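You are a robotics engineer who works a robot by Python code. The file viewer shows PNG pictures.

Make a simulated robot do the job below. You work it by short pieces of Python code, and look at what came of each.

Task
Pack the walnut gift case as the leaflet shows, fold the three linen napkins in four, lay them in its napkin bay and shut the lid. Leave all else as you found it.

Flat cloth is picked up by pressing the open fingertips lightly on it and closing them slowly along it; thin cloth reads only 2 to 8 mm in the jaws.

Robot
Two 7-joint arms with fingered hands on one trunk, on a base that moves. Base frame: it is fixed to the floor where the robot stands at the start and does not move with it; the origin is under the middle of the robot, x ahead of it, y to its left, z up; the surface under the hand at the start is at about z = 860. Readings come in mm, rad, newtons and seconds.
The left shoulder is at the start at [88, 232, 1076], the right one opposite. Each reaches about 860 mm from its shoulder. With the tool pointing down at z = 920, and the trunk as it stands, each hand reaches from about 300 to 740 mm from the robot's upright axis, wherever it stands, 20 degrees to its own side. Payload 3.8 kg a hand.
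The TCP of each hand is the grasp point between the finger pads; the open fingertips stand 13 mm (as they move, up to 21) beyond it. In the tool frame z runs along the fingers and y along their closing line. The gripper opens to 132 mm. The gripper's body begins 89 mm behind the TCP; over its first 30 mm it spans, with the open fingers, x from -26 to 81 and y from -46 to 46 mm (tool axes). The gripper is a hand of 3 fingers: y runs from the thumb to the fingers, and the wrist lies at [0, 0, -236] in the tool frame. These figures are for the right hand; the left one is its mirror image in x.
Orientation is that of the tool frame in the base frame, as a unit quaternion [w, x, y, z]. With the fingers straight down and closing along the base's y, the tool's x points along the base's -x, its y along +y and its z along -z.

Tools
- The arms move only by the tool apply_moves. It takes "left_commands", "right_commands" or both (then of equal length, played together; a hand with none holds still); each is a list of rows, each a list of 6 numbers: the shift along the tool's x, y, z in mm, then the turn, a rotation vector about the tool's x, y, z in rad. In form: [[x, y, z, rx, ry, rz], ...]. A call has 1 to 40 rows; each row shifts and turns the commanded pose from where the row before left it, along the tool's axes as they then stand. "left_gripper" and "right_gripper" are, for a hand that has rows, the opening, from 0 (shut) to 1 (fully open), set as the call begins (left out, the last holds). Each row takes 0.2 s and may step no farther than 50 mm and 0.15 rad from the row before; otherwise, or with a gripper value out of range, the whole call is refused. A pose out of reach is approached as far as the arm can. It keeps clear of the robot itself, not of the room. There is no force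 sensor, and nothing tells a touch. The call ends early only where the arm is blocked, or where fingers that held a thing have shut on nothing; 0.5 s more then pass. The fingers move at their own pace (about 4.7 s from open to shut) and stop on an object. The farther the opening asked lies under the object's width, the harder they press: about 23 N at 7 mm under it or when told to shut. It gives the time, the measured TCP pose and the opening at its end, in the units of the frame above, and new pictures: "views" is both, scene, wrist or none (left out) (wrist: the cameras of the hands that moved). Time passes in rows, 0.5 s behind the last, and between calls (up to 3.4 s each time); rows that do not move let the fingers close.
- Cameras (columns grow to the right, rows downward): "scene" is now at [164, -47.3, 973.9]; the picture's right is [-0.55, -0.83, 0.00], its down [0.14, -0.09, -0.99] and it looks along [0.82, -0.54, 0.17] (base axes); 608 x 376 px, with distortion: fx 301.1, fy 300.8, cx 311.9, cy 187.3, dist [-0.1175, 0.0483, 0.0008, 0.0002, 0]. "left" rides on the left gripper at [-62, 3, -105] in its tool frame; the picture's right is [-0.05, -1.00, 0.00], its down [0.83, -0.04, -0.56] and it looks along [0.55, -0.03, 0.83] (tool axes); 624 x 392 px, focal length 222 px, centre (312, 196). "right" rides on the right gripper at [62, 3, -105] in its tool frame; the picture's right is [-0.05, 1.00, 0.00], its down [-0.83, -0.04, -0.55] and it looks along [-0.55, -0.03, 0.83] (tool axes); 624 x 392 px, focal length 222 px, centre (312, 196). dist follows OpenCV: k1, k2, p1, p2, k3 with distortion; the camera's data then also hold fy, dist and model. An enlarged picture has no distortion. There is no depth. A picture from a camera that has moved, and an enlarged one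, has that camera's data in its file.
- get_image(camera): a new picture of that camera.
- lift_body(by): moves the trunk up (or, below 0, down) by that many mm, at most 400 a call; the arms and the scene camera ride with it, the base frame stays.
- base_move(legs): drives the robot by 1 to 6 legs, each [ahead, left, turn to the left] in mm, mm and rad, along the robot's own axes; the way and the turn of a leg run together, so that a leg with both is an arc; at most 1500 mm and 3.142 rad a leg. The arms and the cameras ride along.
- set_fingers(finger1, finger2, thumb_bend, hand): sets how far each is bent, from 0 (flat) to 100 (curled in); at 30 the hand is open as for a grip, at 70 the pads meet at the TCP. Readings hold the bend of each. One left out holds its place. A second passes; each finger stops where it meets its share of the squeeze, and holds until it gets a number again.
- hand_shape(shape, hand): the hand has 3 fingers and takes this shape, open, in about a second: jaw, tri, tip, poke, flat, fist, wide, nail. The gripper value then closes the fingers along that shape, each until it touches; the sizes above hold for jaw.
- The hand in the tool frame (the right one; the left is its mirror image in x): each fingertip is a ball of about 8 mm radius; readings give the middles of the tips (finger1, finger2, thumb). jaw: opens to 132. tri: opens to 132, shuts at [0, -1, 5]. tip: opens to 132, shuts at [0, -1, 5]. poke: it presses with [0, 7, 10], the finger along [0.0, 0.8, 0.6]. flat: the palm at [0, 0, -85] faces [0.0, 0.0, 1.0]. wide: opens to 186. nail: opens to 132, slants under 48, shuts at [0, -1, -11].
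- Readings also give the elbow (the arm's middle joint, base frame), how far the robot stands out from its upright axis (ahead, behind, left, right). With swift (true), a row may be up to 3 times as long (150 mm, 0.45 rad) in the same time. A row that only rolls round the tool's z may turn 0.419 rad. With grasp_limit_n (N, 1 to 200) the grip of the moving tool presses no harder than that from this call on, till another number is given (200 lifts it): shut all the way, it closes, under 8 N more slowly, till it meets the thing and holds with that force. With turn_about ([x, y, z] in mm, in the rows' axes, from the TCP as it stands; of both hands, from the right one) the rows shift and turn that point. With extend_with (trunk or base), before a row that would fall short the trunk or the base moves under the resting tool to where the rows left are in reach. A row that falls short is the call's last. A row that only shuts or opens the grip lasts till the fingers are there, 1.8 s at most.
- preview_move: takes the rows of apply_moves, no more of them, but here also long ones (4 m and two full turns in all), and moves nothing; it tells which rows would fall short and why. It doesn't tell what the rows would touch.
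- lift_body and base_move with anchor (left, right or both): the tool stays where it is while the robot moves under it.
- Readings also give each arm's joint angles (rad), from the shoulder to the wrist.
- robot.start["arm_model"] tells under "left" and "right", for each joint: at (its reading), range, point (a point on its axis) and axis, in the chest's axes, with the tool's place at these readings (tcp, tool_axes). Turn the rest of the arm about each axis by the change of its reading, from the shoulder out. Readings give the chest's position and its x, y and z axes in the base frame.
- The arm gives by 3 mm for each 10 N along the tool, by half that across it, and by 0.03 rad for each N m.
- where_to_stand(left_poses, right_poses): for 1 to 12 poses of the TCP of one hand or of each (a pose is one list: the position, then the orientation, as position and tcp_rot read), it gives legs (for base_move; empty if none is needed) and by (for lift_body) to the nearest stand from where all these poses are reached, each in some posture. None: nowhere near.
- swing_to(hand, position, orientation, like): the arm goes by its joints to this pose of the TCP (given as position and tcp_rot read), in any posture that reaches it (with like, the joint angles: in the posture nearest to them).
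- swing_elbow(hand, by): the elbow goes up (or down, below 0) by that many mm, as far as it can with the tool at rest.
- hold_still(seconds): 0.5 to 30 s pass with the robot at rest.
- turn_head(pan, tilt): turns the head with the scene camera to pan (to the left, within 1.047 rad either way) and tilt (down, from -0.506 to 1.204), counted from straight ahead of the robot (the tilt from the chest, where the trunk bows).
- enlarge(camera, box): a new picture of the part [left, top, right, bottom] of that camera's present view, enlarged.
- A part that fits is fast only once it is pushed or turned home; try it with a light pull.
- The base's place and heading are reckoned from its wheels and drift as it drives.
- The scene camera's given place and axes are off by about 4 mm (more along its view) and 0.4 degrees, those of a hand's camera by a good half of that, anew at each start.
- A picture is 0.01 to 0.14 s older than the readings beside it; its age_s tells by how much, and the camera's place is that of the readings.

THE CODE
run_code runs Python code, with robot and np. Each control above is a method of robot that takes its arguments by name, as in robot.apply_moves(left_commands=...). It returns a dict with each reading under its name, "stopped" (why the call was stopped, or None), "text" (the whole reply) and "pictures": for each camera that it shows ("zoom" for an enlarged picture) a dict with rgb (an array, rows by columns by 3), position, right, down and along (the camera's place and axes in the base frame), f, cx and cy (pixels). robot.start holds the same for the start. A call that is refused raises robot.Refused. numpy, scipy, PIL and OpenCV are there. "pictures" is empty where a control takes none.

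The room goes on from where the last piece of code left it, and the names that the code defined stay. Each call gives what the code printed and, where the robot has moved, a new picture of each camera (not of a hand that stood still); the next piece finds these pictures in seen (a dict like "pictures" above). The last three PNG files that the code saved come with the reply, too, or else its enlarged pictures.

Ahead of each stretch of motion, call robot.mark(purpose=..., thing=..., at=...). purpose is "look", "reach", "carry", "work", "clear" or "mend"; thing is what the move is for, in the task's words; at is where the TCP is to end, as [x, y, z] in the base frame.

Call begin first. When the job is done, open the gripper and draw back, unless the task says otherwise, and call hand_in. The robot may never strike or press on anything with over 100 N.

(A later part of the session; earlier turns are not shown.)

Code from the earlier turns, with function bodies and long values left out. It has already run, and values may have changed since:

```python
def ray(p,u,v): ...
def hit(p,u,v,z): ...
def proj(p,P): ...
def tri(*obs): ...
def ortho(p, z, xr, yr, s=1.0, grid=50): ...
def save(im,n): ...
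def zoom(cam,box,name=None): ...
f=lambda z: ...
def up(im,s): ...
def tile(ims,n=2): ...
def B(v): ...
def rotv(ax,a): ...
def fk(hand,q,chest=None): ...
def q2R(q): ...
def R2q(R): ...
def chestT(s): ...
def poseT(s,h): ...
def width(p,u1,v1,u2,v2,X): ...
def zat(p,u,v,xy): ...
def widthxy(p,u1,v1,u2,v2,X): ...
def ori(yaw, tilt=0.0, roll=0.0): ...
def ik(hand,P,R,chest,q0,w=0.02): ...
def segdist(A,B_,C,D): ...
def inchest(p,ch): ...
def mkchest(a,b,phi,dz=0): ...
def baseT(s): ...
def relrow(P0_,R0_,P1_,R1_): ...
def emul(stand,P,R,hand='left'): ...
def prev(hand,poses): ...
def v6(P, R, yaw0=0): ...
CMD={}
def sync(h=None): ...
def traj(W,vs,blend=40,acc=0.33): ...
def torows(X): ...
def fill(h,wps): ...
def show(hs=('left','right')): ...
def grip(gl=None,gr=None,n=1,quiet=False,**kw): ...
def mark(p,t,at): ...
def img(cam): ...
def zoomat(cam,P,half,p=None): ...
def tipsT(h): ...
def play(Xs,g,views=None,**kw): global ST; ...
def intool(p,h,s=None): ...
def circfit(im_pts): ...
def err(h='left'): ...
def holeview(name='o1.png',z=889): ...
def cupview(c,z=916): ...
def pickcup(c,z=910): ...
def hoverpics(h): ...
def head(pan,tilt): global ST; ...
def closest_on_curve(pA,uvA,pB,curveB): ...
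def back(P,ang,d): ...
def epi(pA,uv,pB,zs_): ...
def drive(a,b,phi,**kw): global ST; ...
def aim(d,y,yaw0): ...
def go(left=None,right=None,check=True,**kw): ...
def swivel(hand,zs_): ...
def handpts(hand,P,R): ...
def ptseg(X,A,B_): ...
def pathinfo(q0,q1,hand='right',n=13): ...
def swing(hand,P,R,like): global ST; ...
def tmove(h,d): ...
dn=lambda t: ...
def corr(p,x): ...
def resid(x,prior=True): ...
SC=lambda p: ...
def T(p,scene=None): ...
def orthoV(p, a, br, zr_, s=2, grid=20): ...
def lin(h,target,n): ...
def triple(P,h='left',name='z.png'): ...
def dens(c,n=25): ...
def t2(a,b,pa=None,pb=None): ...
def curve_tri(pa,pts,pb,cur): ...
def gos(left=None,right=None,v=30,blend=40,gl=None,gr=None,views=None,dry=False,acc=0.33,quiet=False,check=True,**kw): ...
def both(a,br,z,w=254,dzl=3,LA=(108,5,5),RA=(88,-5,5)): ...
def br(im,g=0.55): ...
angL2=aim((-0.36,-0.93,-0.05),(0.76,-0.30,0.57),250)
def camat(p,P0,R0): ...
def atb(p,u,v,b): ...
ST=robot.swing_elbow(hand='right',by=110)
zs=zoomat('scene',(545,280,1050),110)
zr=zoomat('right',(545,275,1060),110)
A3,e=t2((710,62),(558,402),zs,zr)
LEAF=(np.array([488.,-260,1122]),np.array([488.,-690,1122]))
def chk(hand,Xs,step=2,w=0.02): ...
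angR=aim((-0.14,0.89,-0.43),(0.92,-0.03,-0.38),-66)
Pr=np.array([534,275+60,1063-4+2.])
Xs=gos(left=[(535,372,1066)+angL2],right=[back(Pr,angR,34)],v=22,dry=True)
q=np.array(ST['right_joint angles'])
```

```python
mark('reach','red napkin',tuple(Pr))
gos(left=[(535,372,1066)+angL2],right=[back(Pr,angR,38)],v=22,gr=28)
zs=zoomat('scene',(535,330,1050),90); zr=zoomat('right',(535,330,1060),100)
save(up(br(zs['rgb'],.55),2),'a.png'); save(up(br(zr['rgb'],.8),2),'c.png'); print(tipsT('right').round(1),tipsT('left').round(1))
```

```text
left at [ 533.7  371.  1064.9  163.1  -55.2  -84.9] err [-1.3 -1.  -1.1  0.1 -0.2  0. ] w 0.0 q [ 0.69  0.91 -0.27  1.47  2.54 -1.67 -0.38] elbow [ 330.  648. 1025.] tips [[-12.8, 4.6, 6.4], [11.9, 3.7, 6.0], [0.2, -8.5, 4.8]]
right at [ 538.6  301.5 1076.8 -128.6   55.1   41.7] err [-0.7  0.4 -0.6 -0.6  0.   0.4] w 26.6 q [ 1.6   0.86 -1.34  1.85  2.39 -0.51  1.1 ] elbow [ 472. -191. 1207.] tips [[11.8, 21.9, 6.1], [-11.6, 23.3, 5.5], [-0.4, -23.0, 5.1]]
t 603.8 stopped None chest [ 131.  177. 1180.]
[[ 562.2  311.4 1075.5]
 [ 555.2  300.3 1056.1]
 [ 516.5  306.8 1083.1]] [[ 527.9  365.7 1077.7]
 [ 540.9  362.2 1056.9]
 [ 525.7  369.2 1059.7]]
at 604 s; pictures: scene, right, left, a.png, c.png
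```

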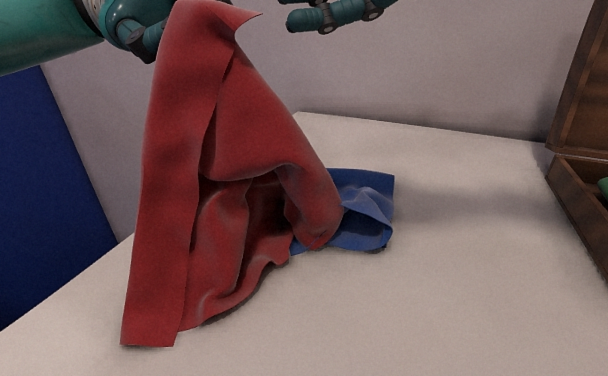

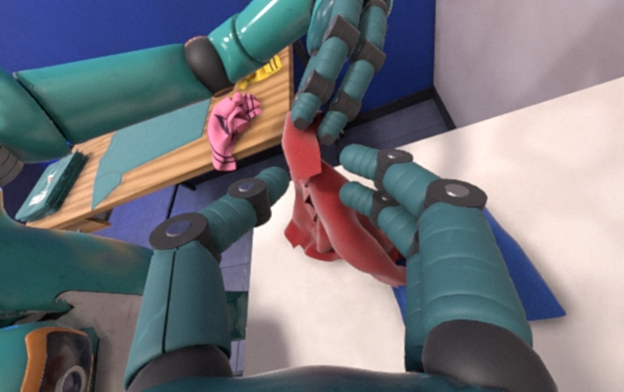

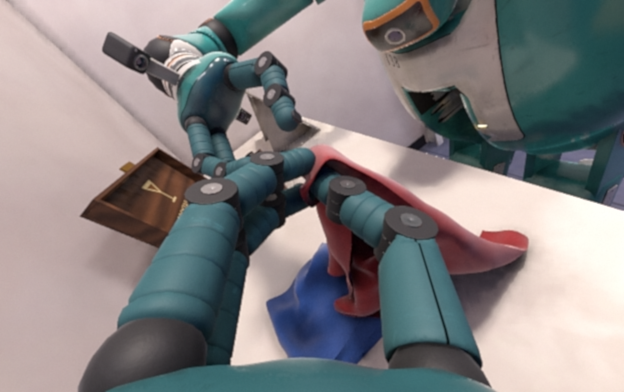

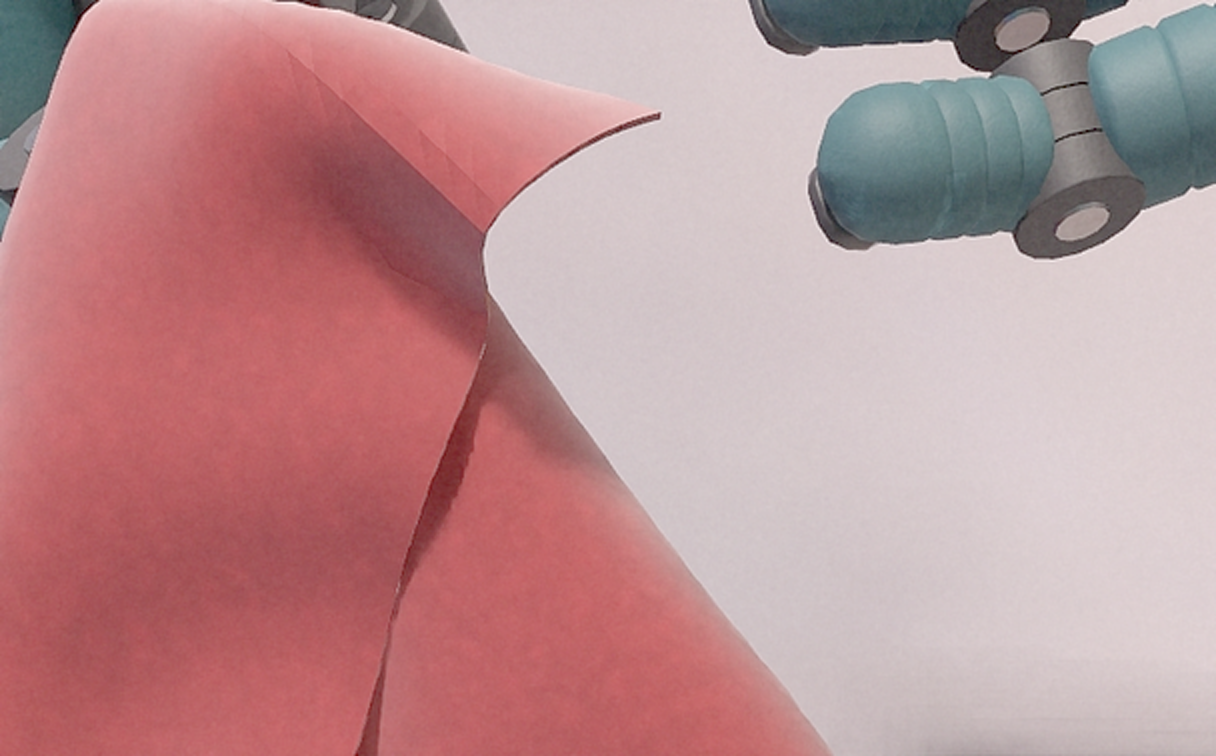

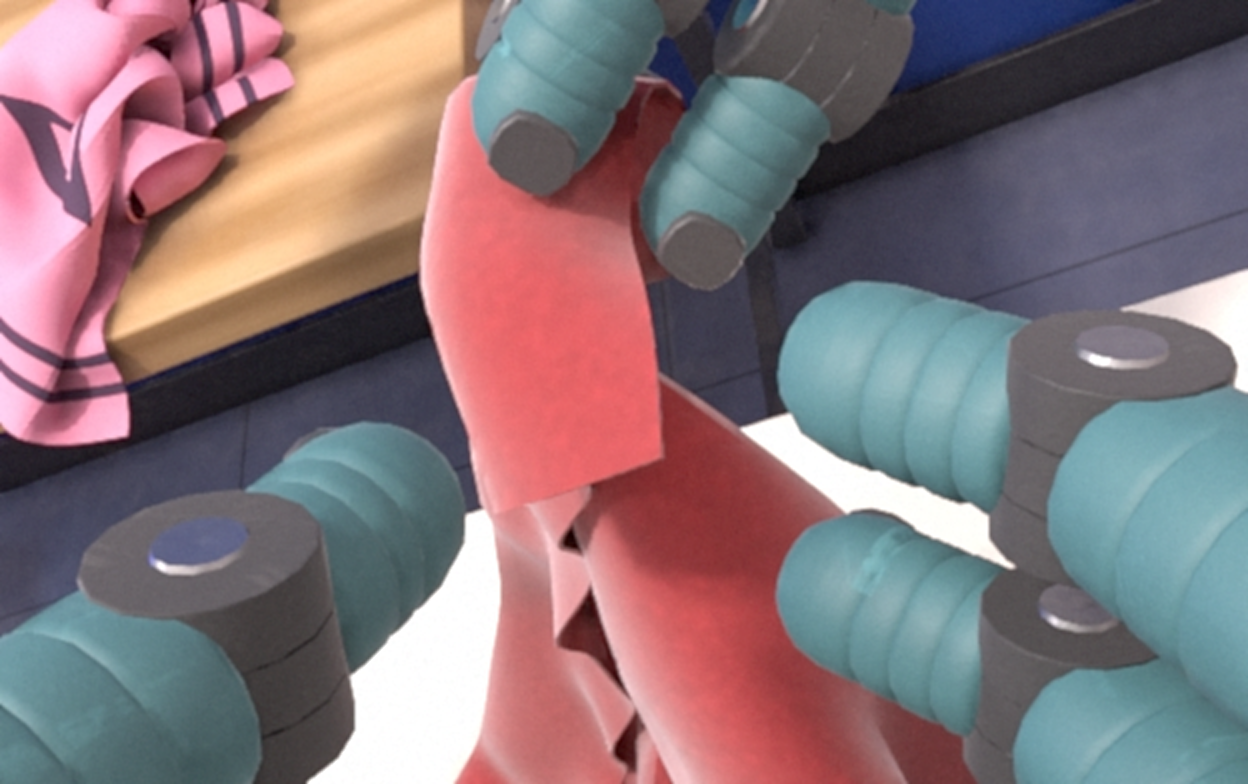

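```python
A3,e=t2((661,116),(663,458),zs,zr); print(A3,e); print(t2((893,162),(862,598),zs,zr))
Tt=curve_tri(zs,[(600,137),(540,175),(495,215)],zr,[(663,458),(590,483),(495,513)])
Ss=curve_tri(zs,[(590,95),(530,75),(470,50)],zr,[(663,458),(657,370),(647,290),(632,230)])
P,R=poseT(ST,'right')
for x in [A3,*Tt,*Ss]: print((R.T@(x-P)).round(1))
```

```text
[ 537.53  321.59 1062.39] [3.1, 3.1]
(array([ 554.82,  301.86, 1058.11]), [3.1, 3.1])
(600, 137) [ 519.  320. 1062.] 1.4
(540, 175) [ 516.  324. 1058.] 2.6
(495, 215) [ 513.  328. 1054.] 3.2
(590, 95) [ 541.  335. 1066.] 0.1
(530, 75) [ 541.  342. 1068.] 0.1
(470, 50) [ 539.  347. 1069.] 2.3
[-3.2  3.7 24.2]
[-11.2 -13.6  25.4]
[-13.6 -15.   31.4]
[-16.  -16.   36.6]
[ 7.2  4.8 34. ]
[11.8  3.6 39.5]
[13.9  1.8 43.5]
at 604 s; pictures: none, as the robot has not moved
```

```python
Rr=ori(*angR); Pn=CMD['right'][:3]+Rr@np.array([-1,-2,33.])
gos(right=[tuple(Pn)+angR],v=9,quiet=True)
z0=zoomat('right',(535,335,1060),90)
grip(gr=0)
zs=zoomat('scene',(535,330,1050),90); zr=zoomat('right',(535,335,1060),90)
save(up(br(z0['rgb'],.8),2),'a.png'); save(up(br(zs['rgb'],.55),2),'b.png'); save(up(br(zr['rgb'],.8),2),'c.png')
```

```text
right at [ 531.4  330.6 1063.4 -128.4   55.2   41.5] err [-1.1  0.4  0.3 -0.4  0.2  0.2] w 0.0 q [ 1.62  0.78 -1.39  1.82  2.34 -0.44  1.14] elbow [ 482. -165. 1204.] tips [[11.6, 3.0, 5.9], [-11.9, 2.0, 5.1], [0.3, -3.6, 3.5]]
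t 607.3 stopped None chest [ 130.  177. 1180.]
at 608 s; pictures: scene, right, a.png, b.png, c.png
```

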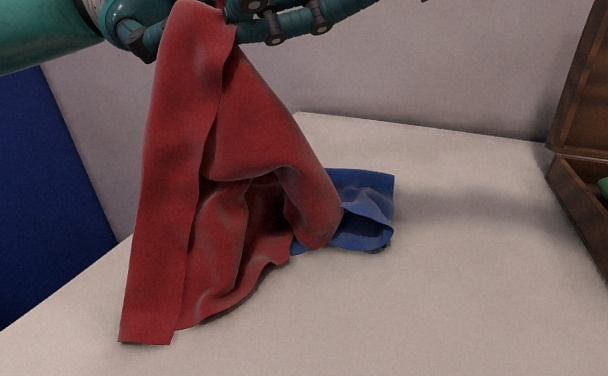

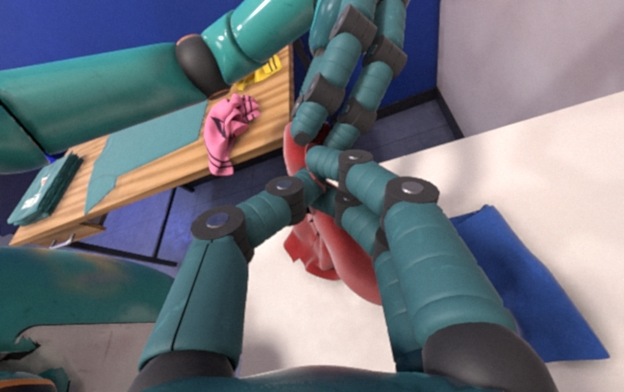

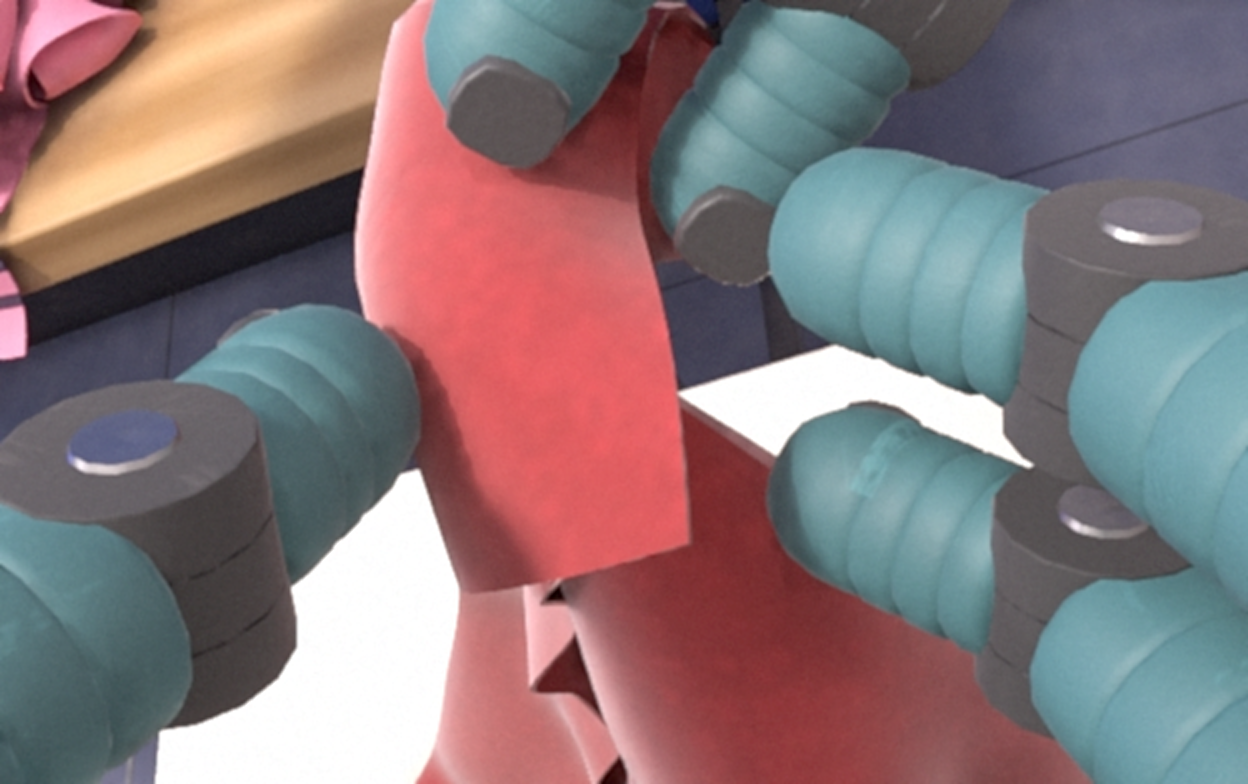

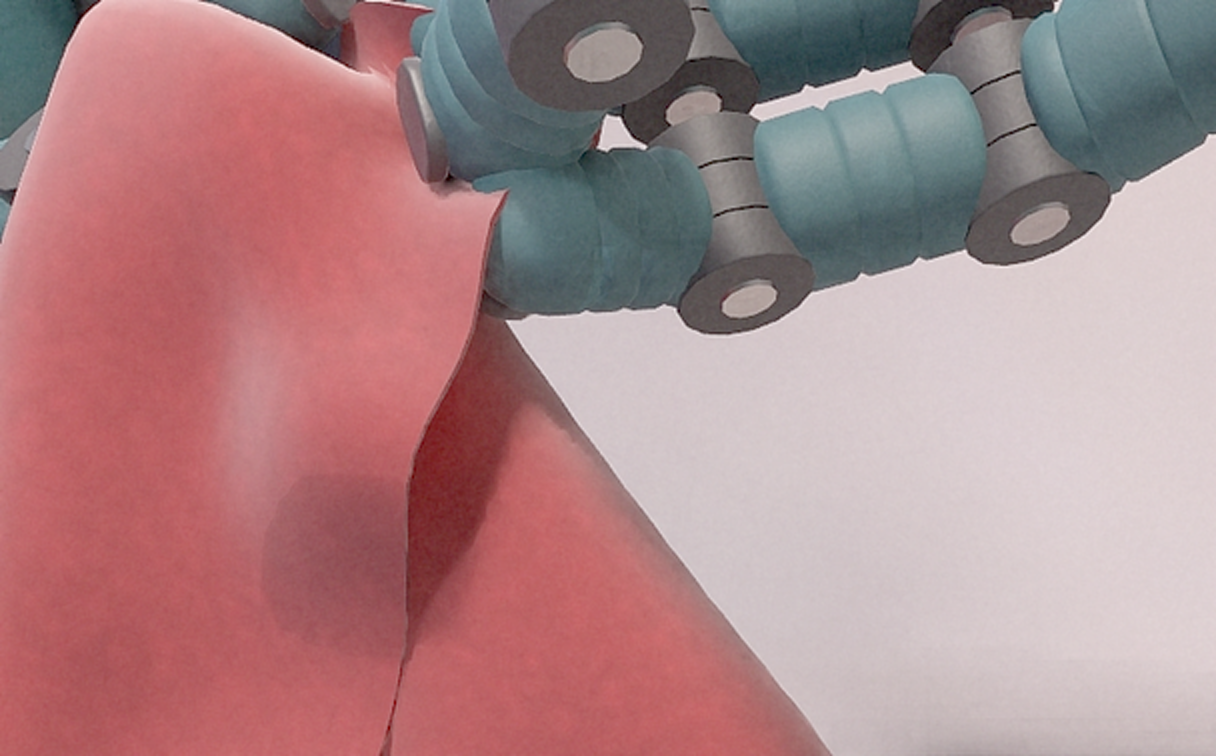

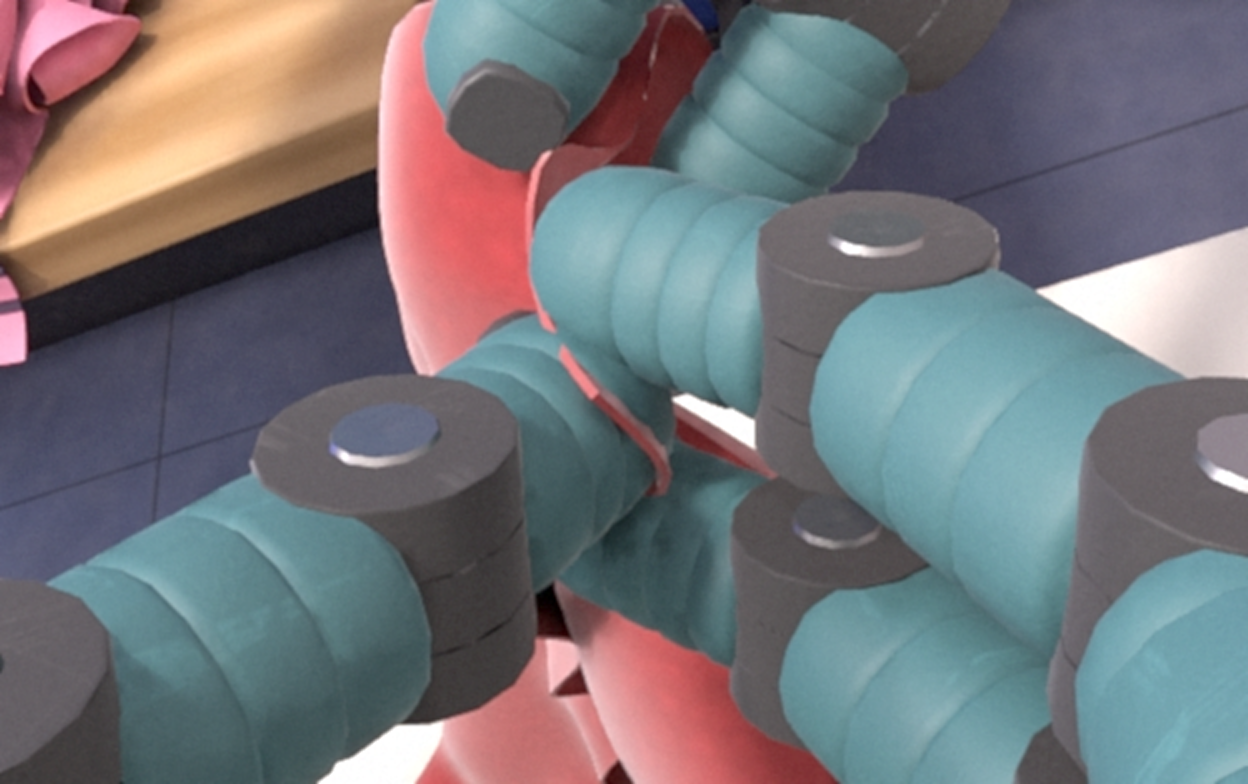

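```python
def RO(lean,psi,fw=0.):
    # tool leaning: wrist to the right by lean, tips forward by fw; psi=0: fingers far, 180: fingers near
    z=np.array([np.sin(np.radians(fw)),np.sin(np.radians(lean)),-np.cos(np.radians(lean))]); z/=np.linalg.norm(z)
    y0=np.array([1.,0,0]); y0-=z*(y0@z); y0/=np.linalg.norm(y0); x0=np.cross(y0,z)
    y=np.cos(np.radians(psi))*y0-np.sin(np.radians(psi))*x0
    return aim(z,y,-180)
ch=chestT(ST)
for lean in (30,45):
  for psi in (110,125,140):
    q=np.array(ST['right_joint angles']); out=[]
    for P,l,p,fw in [((530,330,1100),55,60,0),((530,330,1140),lean,psi,0),((545,231,1140),lean,psi,0),((713,231,985),lean,psi,10),((558,231,890),lean,psi,0)]:
        q,e,er=ik('right',np.array(P,float),ori(*RO(l,p,fw)),ch,q); J=fk('right',q,ch)[2]
        d=min(segdist(J[3],J[5],*LEAF),segdist(J[2],J[3],*LEAF)); out.append((q[4:].round(2).tolist(),round(e),round(er,2),round(d)))
    print(lean,psi,out[1:])
```

```text
30 110 [([2.86, -0.7, 2.82], 0, np.float64(0.0), 363), ([2.8, -0.73, 2.71], 0, np.float64(0.0), 343), ([2.69, -0.56, 2.51], 0, np.float64(0.0), 273), ([2.69, -0.22, 2.56], 0, np.float64(0.0), 271)]
30 125 [([2.86, -0.71, 3.0], 5, np.float64(0.06), 357), ([2.82, -0.73, 2.96], 0, np.float64(0.0), 344), ([2.71, -0.56, 2.76], 0, np.float64(0.0), 274), ([2.7, -0.22, 2.81], 0, np.float64(0.0), 272)]
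30 140 [([2.86, -0.71, 3.0], 20, np.float64(0.27), 334), ([2.86, -0.73, 3.0], 12, np.float64(0.14), 333), ([2.8, -0.54, 2.96], 0, np.float64(0.0), 282), ([2.79, -0.21, 2.99], 0, np.float64(0.0), 276)]
45 110 [([2.86, -0.44, 2.71], 0, np.float64(0.0), 327), ([2.82, -0.55, 2.59], 0, np.float64(0.0), 297), ([2.74, -0.46, 2.32], 0, np.float64(0.0), 202), ([2.69, -0.17, 2.29], 0, np.float64(0.0), 168)]
45 125 [([2.86, -0.44, 2.97], 0, np.float64(0.0), 327), ([2.82, -0.55, 2.85], 0, np.float64(0.0), 297), ([2.74, -0.46, 2.58], 0, np.float64(0.0), 202), ([2.69, -0.17, 2.55], 0, np.float64(0.0), 168)]
45 140 [([2.86, -0.45, 3.0], 12, np.float64(0.16), 294), ([2.86, -0.55, 3.0], 4, np.float64(0.05), 292), ([2.8, -0.45, 2.8], 0, np.float64(0.0), 207), ([2.75, -0.17, 2.76], 0, np.float64(0.0), 171)]
at 608 s; pictures: none, as the robot has not moved
```

```python
mark('clear','red napkin',(540,500,990))
grip(gl=30,quiet=True)
b1=back(CMD['left'][:3],angL2,45)
L=[b1,(555,470,1030,255,-70,-10),(530,510,985,270,-62,0)]
R=[(531,326,1070)+angR,(528,325,1105)+RO(55,65),(525,325,1135)+RO(45,112)]
Xs=gos(left=L,right=R,v=[16,24,22],blend=25,dry=True); chk('right',Xs['right'],5); chk('left',Xs['left'],5)
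mark('work','red napkin',(525,325,1135))
gos(left=L,right=R,v=[16,24,22],blend=25)
ps=img('scene'); pl=img('left'); pr=img('right')
save(up(br(ps['rgb'],.65),2),'a.png'); save(up(br(pl['rgb'],.8),2),'b.png'); save(up(br(pr['rgb'],.8),2),'c.png')
```

```text
25 rows: every row is in reach
left 
[ 532.  330. 1063. -128.   55.   41.] [ 1.62  0.78 -1.38  1.82  2.35 -0.45  1.14] 0.0 elbow [ 483. -165. 1204.] leaf 126
[ 530.  326. 1077. -139.   48.   47.] [ 1.73  0.82 -1.48  1.87  2.39 -0.37  1.34] 0.0 elbow [ 479. -167. 1241.] leaf 151
[ 529.  325. 1095. -157.   31.   52.] [ 2.01  0.83 -1.71  1.93  2.56 -0.25  1.72] 0.0 elbow [ 464. -149. 1318.] leaf 226
[ 527.  325. 1111. -171.   13.   52.] [ 2.23  0.8  -1.86  1.93  2.75 -0.24  2.04] 0.0 elbow [ 442. -125. 1373.] leaf 281
[ 526.  325. 1124. -184.   -3.   49.] [ 2.36  0.77 -1.94  1.9   2.86 -0.31  2.39] 0.0 elbow [ 425. -106. 1405.] leaf 313
[ 525.  325. 1135. -196.  -15.   43.] [ 2.41  0.75 -1.95  1.84  2.86 -0.42  2.74] 0.0 elbow [ 416.  -95. 1418.] leaf 326
[ 525.  325. 1135. -196.  -15.   43.] [ 2.41  0.75 -1.95  1.84  2.86 -0.42  2.74] 0.0 elbow [ 416.  -95. 1418.] leaf 326
[ 535.  372. 1066.  163.  -55.  -85.] [ 0.7   0.91 -0.27  1.46  2.54 -1.68 -0.38] 0.0 elbow [ 331.  647. 1025.] leaf 636
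[ 552.  426. 1060.  174.  -62.  -78.] [ 0.7   1.   -0.27  1.33  2.55 -1.75 -0.33] 0.0 elbow [ 324.  665. 1047.] leaf 692
[ 554.  454. 1041.  219.  -71.  -41.] [ 0.61  1.15 -0.28  1.43  2.52 -1.6  -0.1 ] 0.0 elbow [ 289.  696. 1073.] leaf 721
[ 550.  477. 1022.  258.  -69.   -7.] [ 0.54  1.27 -0.3   1.48  2.49 -1.51  0.04] 0.0 elbow [ 266.  714. 1096.] leaf 747
[ 539.  495. 1002.  265.  -65.   -3.] [ 0.47  1.32 -0.28  1.52  2.47 -1.48  0.03] 0.0 elbow [ 246.  722. 1104.] leaf 766
[530. 510. 985. 270. -62.  -0.] [ 0.4   1.36 -0.27  1.54  2.46 -1.44  0.03] 0.0 elbow [ 231.  728. 1112.] leaf 783
[530. 510. 985. 270. -62.  -0.] [ 0.4   1.36 -0.27  1.54  2.46 -1.44  0.03] 0.0 elbow [ 231.  728. 1113.] leaf 783
left at [528.6 509.8 983.9 270.1 -62.1   0.4] err [-1.4 -0.2 -1.1  0.1 -0.1  0.4] w 30.3 q [ 0.4   1.35 -0.26  1.54  2.45 -1.45  0.03] elbow [ 232.  728. 1111.] tips [[-12.1, 23.5, 5.0], [12.5, 23.1, 4.4], [-0.1, -24.4, 4.2]]
right at [ 525.3  325.1 1134.5 -195.9  -15.2   42.7] err [ 0.3  0.1 -0.5  0.   0.2 -0.1] w 0.0 q [ 2.38  0.75 -1.91  1.84  2.77 -0.43  2.82] elbow [ 420. -100. 1412.] tips [[12.2, 1.3, 5.0], [-11.9, 2.0, 5.1], [-0.7, 2.0, 1.1]]
t 614.9 stopped None chest [ 130.  177. 1180.]
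at 615 s; pictures: scene, right, left, a.png, b.png, c.png
```

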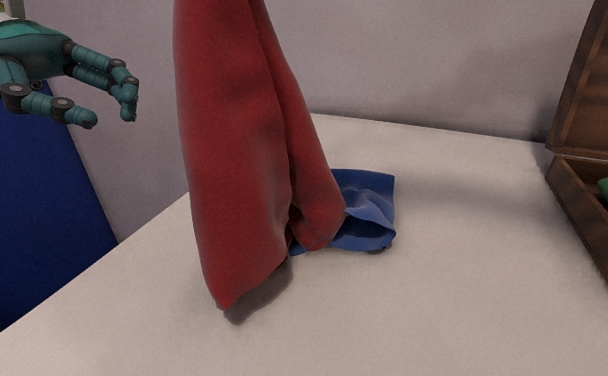

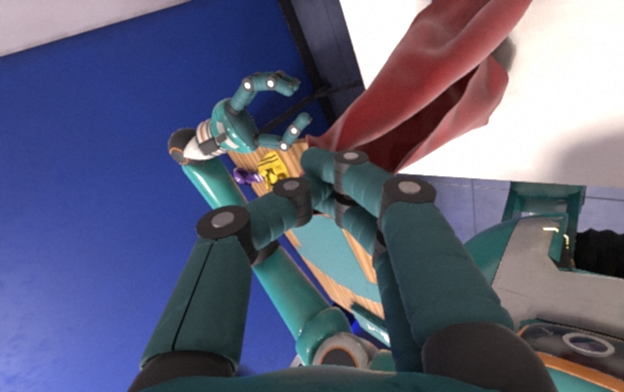

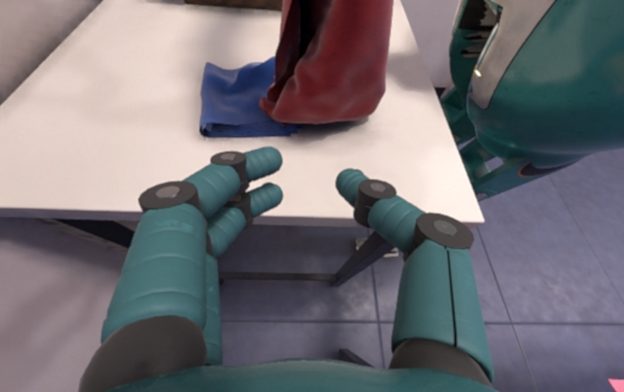

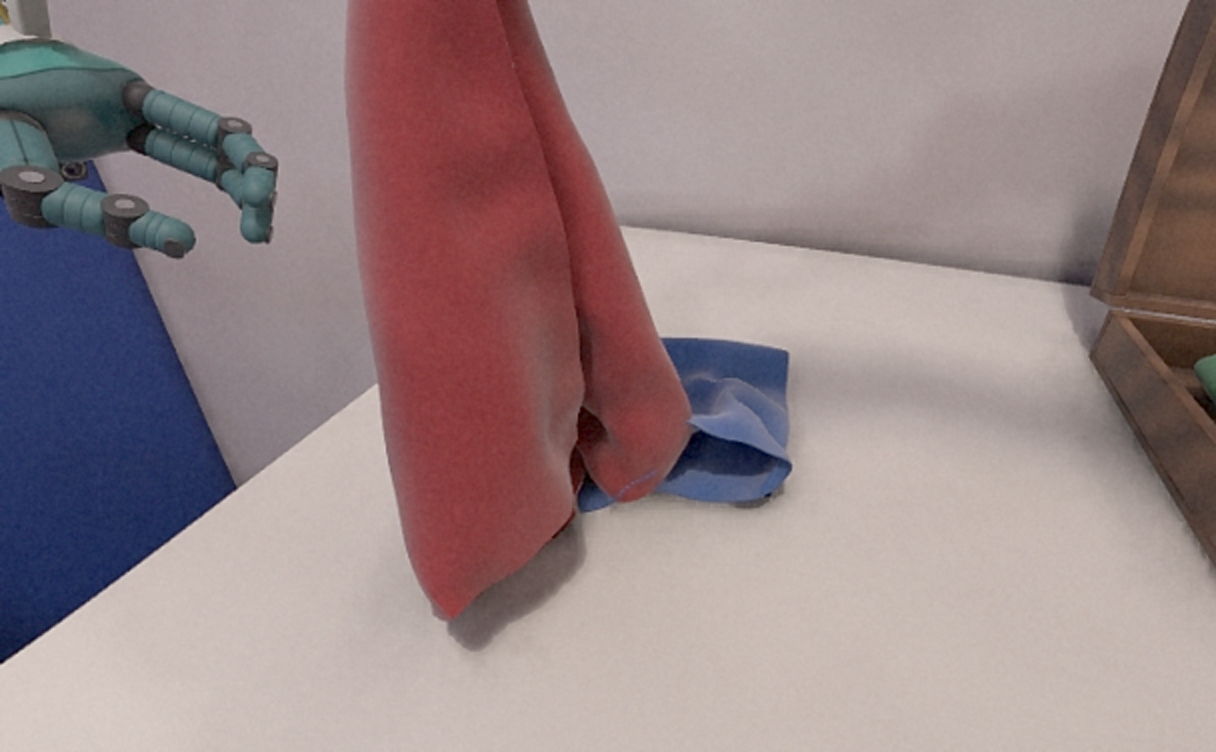

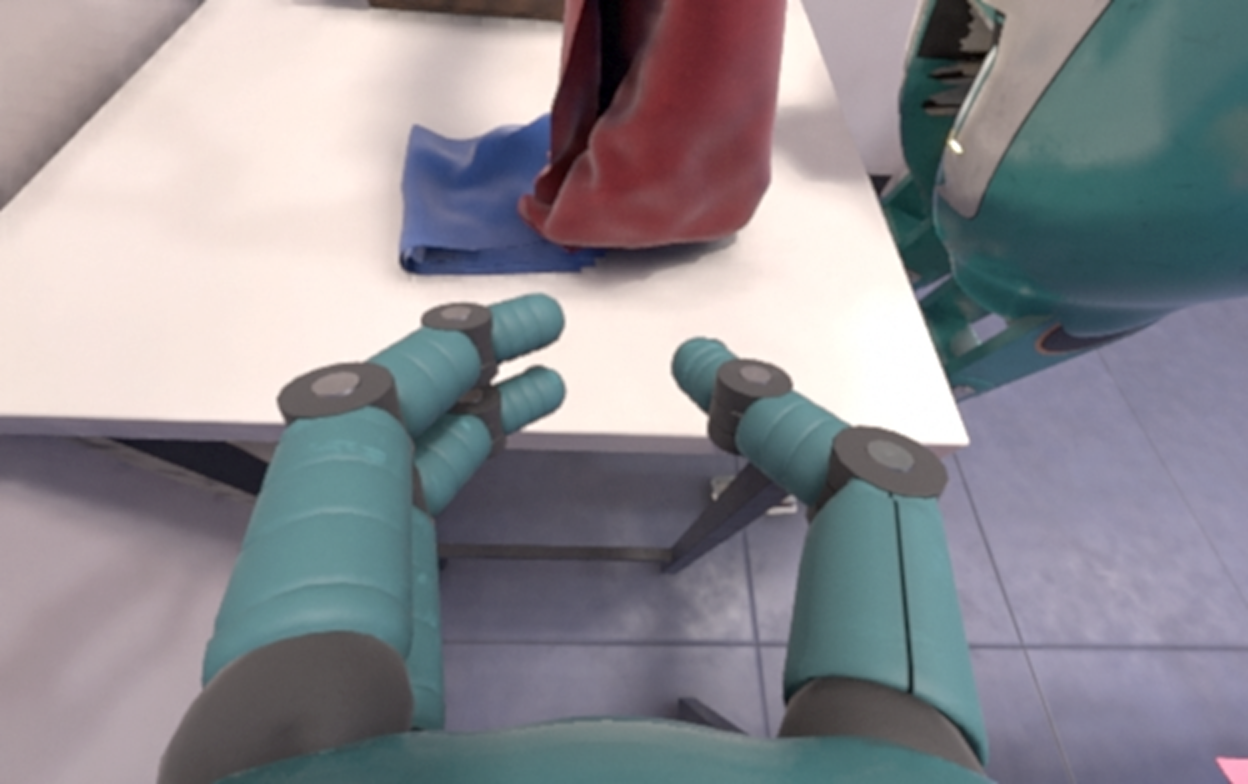

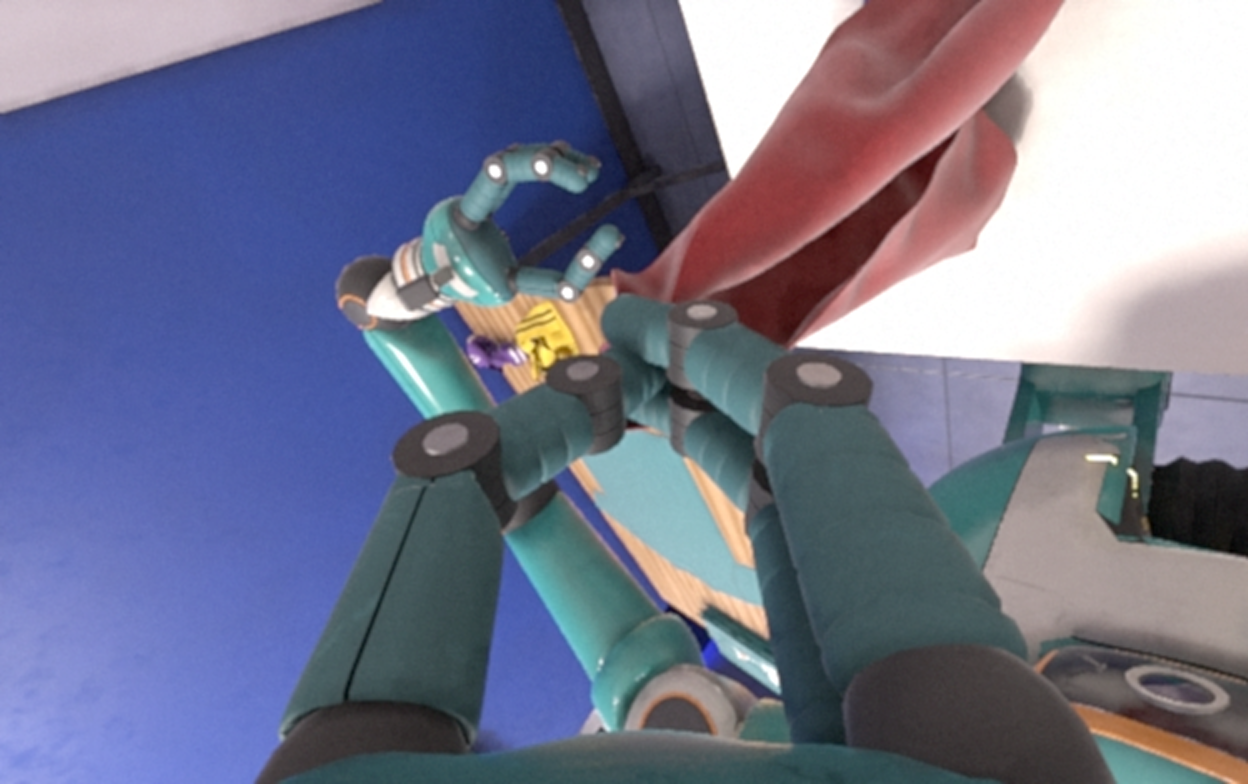

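```python
zr=T(zoom('right',[270,110,420,204])); zs=T(zoom('scene',[150,170,400,325])); zl=T(zoom('left',[230,20,420,139]))
save(up(br(zr['rgb'],.7),2),'a.png'); save(up(br(zs['rgb'],.5),2),'b.png'); save(up(br(zl['rgb'],.7),2),'c.png')
```

```text
at 615 s; pictures: a.png, b.png, c.png
```

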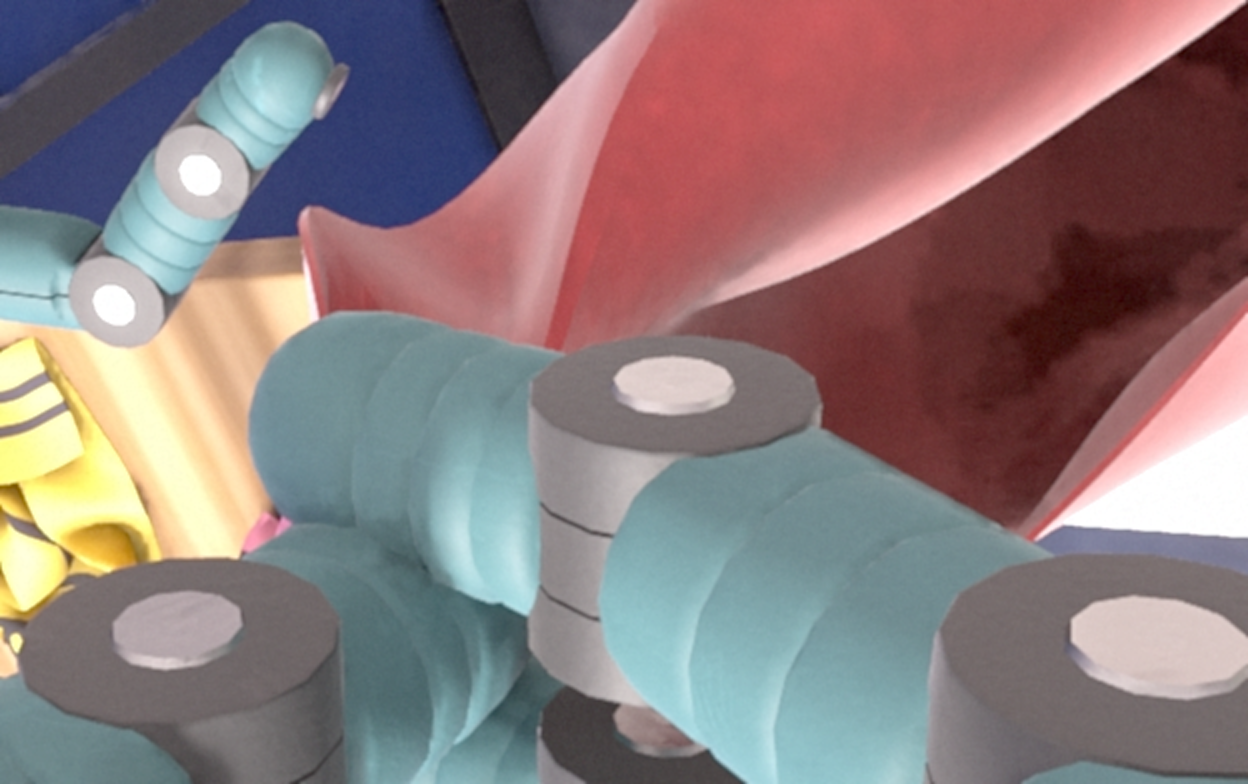

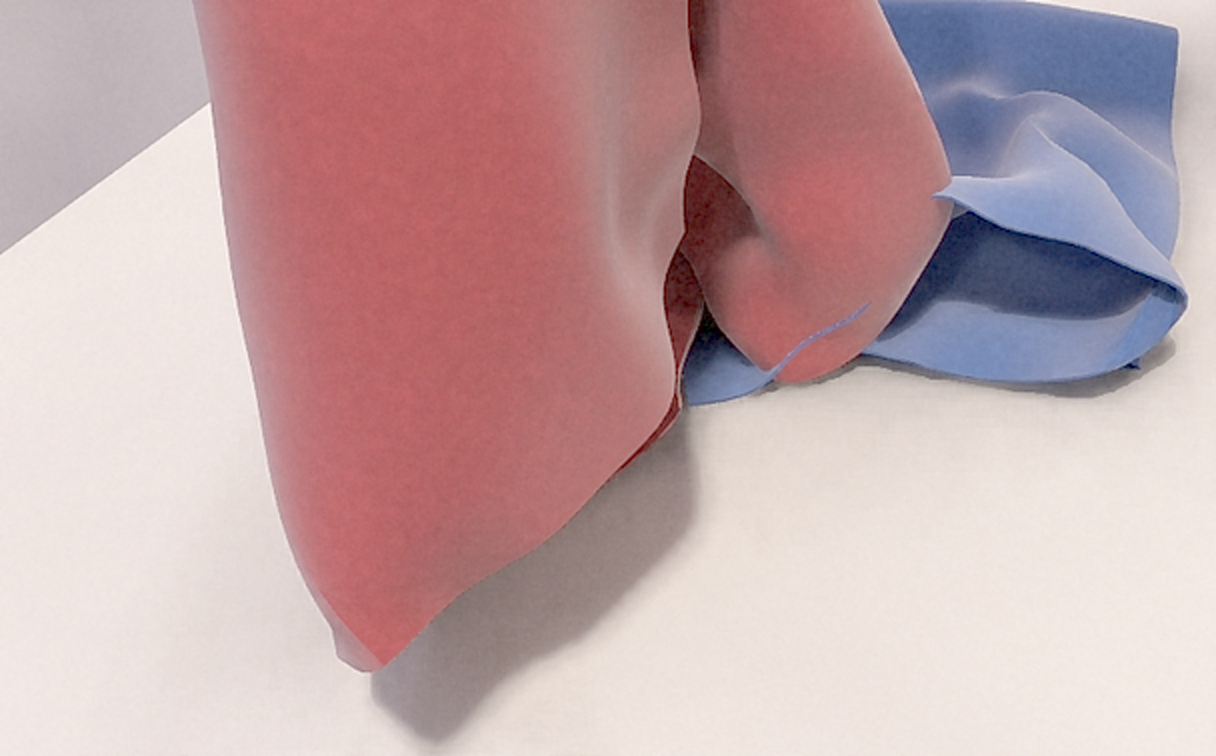

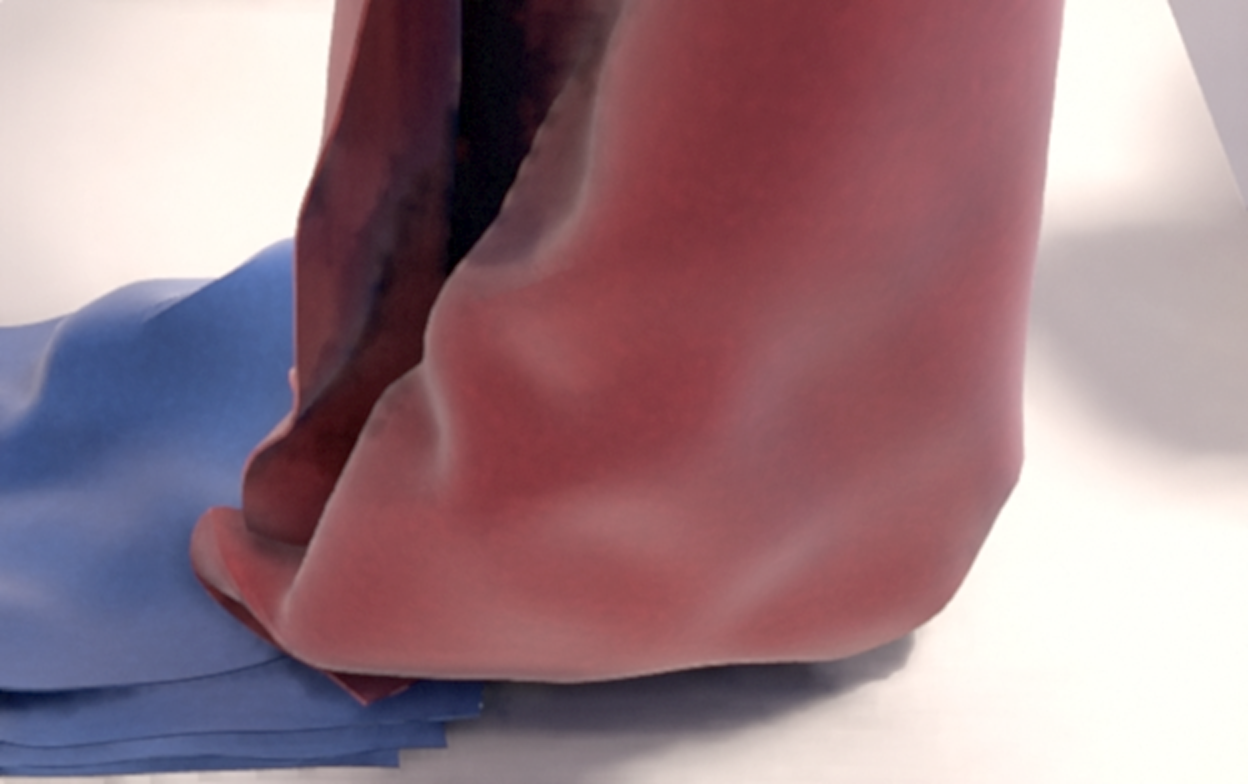

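```python
head(0.5,0.05)
zs1=zoomat('scene',(525,328,1125),60); ps=img('scene')
save(up(br(zs1['rgb'],.6),2),'a.png'); save(up(br(ps['rgb'],.6),2),'b.png')
```

```text
head [0.497, 0.049] [ 324.98  221.22 1110.96] [ 0.87  0.49 -0.05]
at 616 s; pictures: scene, a.png, b.png
```

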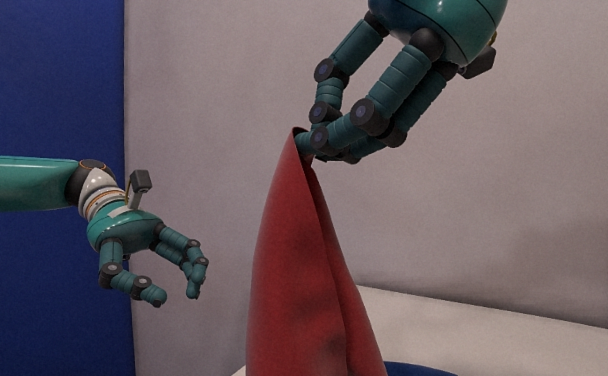

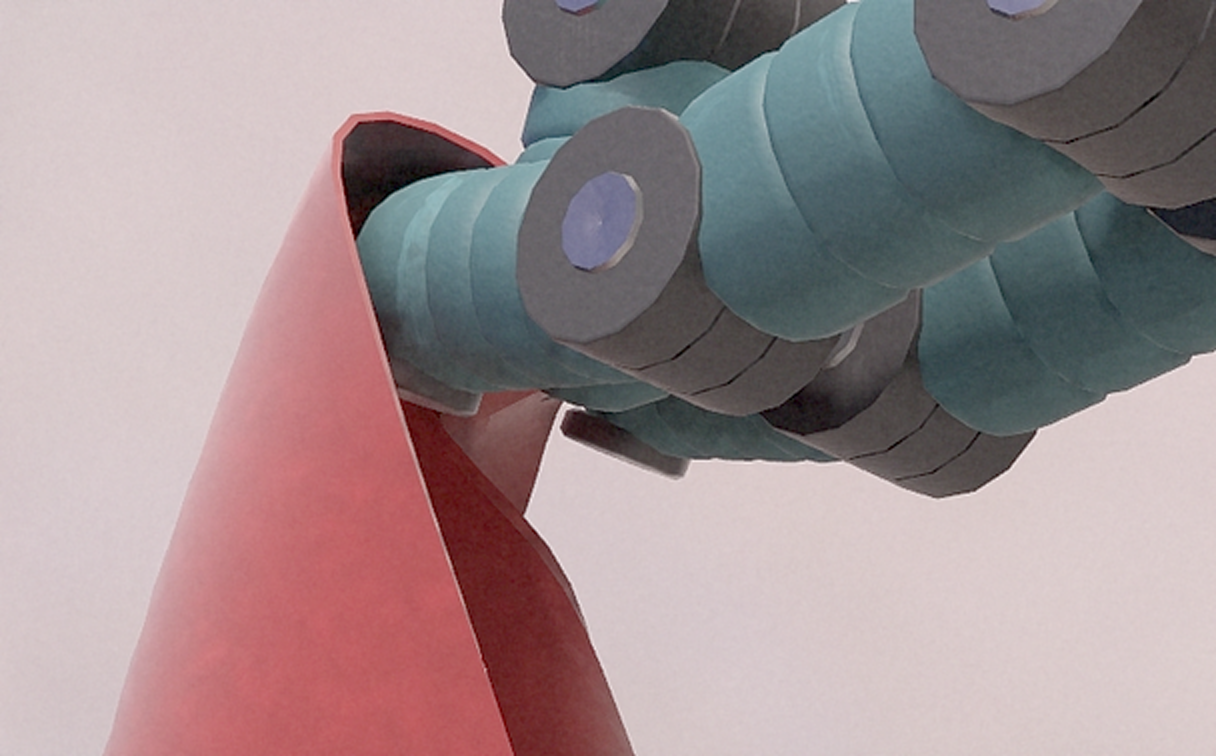

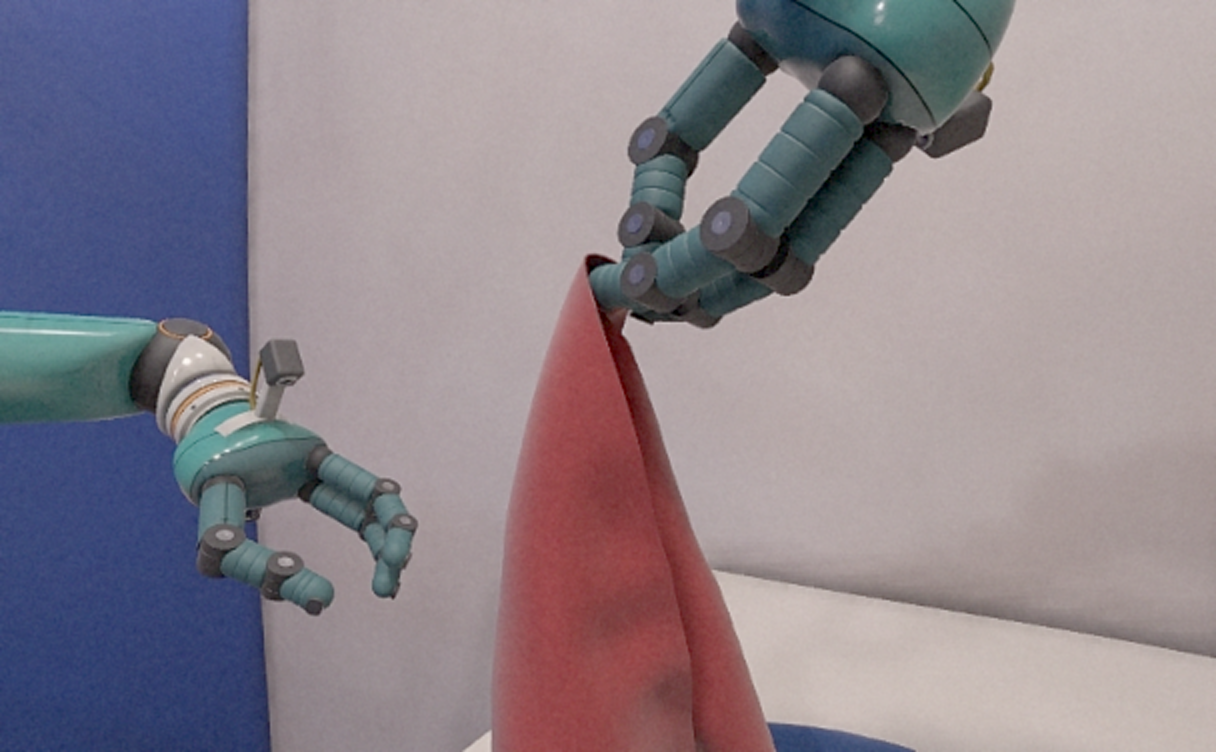

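```python
head(0.45,0.62)
zs=zoomat('scene',(495,295,885),75); ps=img('scene'); zr=T(zoom('right',[400,0,580,113]))
save(up(br(zs['rgb'],.45),2),'a.png'); save(up(br(zr['rgb'],.6),2),'b.png')
```

```text
head [0.45, 0.618] [ 327.27  217.91 1061.5 ] [ 0.73  0.37 -0.58]
at 618 s; pictures: scene, a.png, b.png
```

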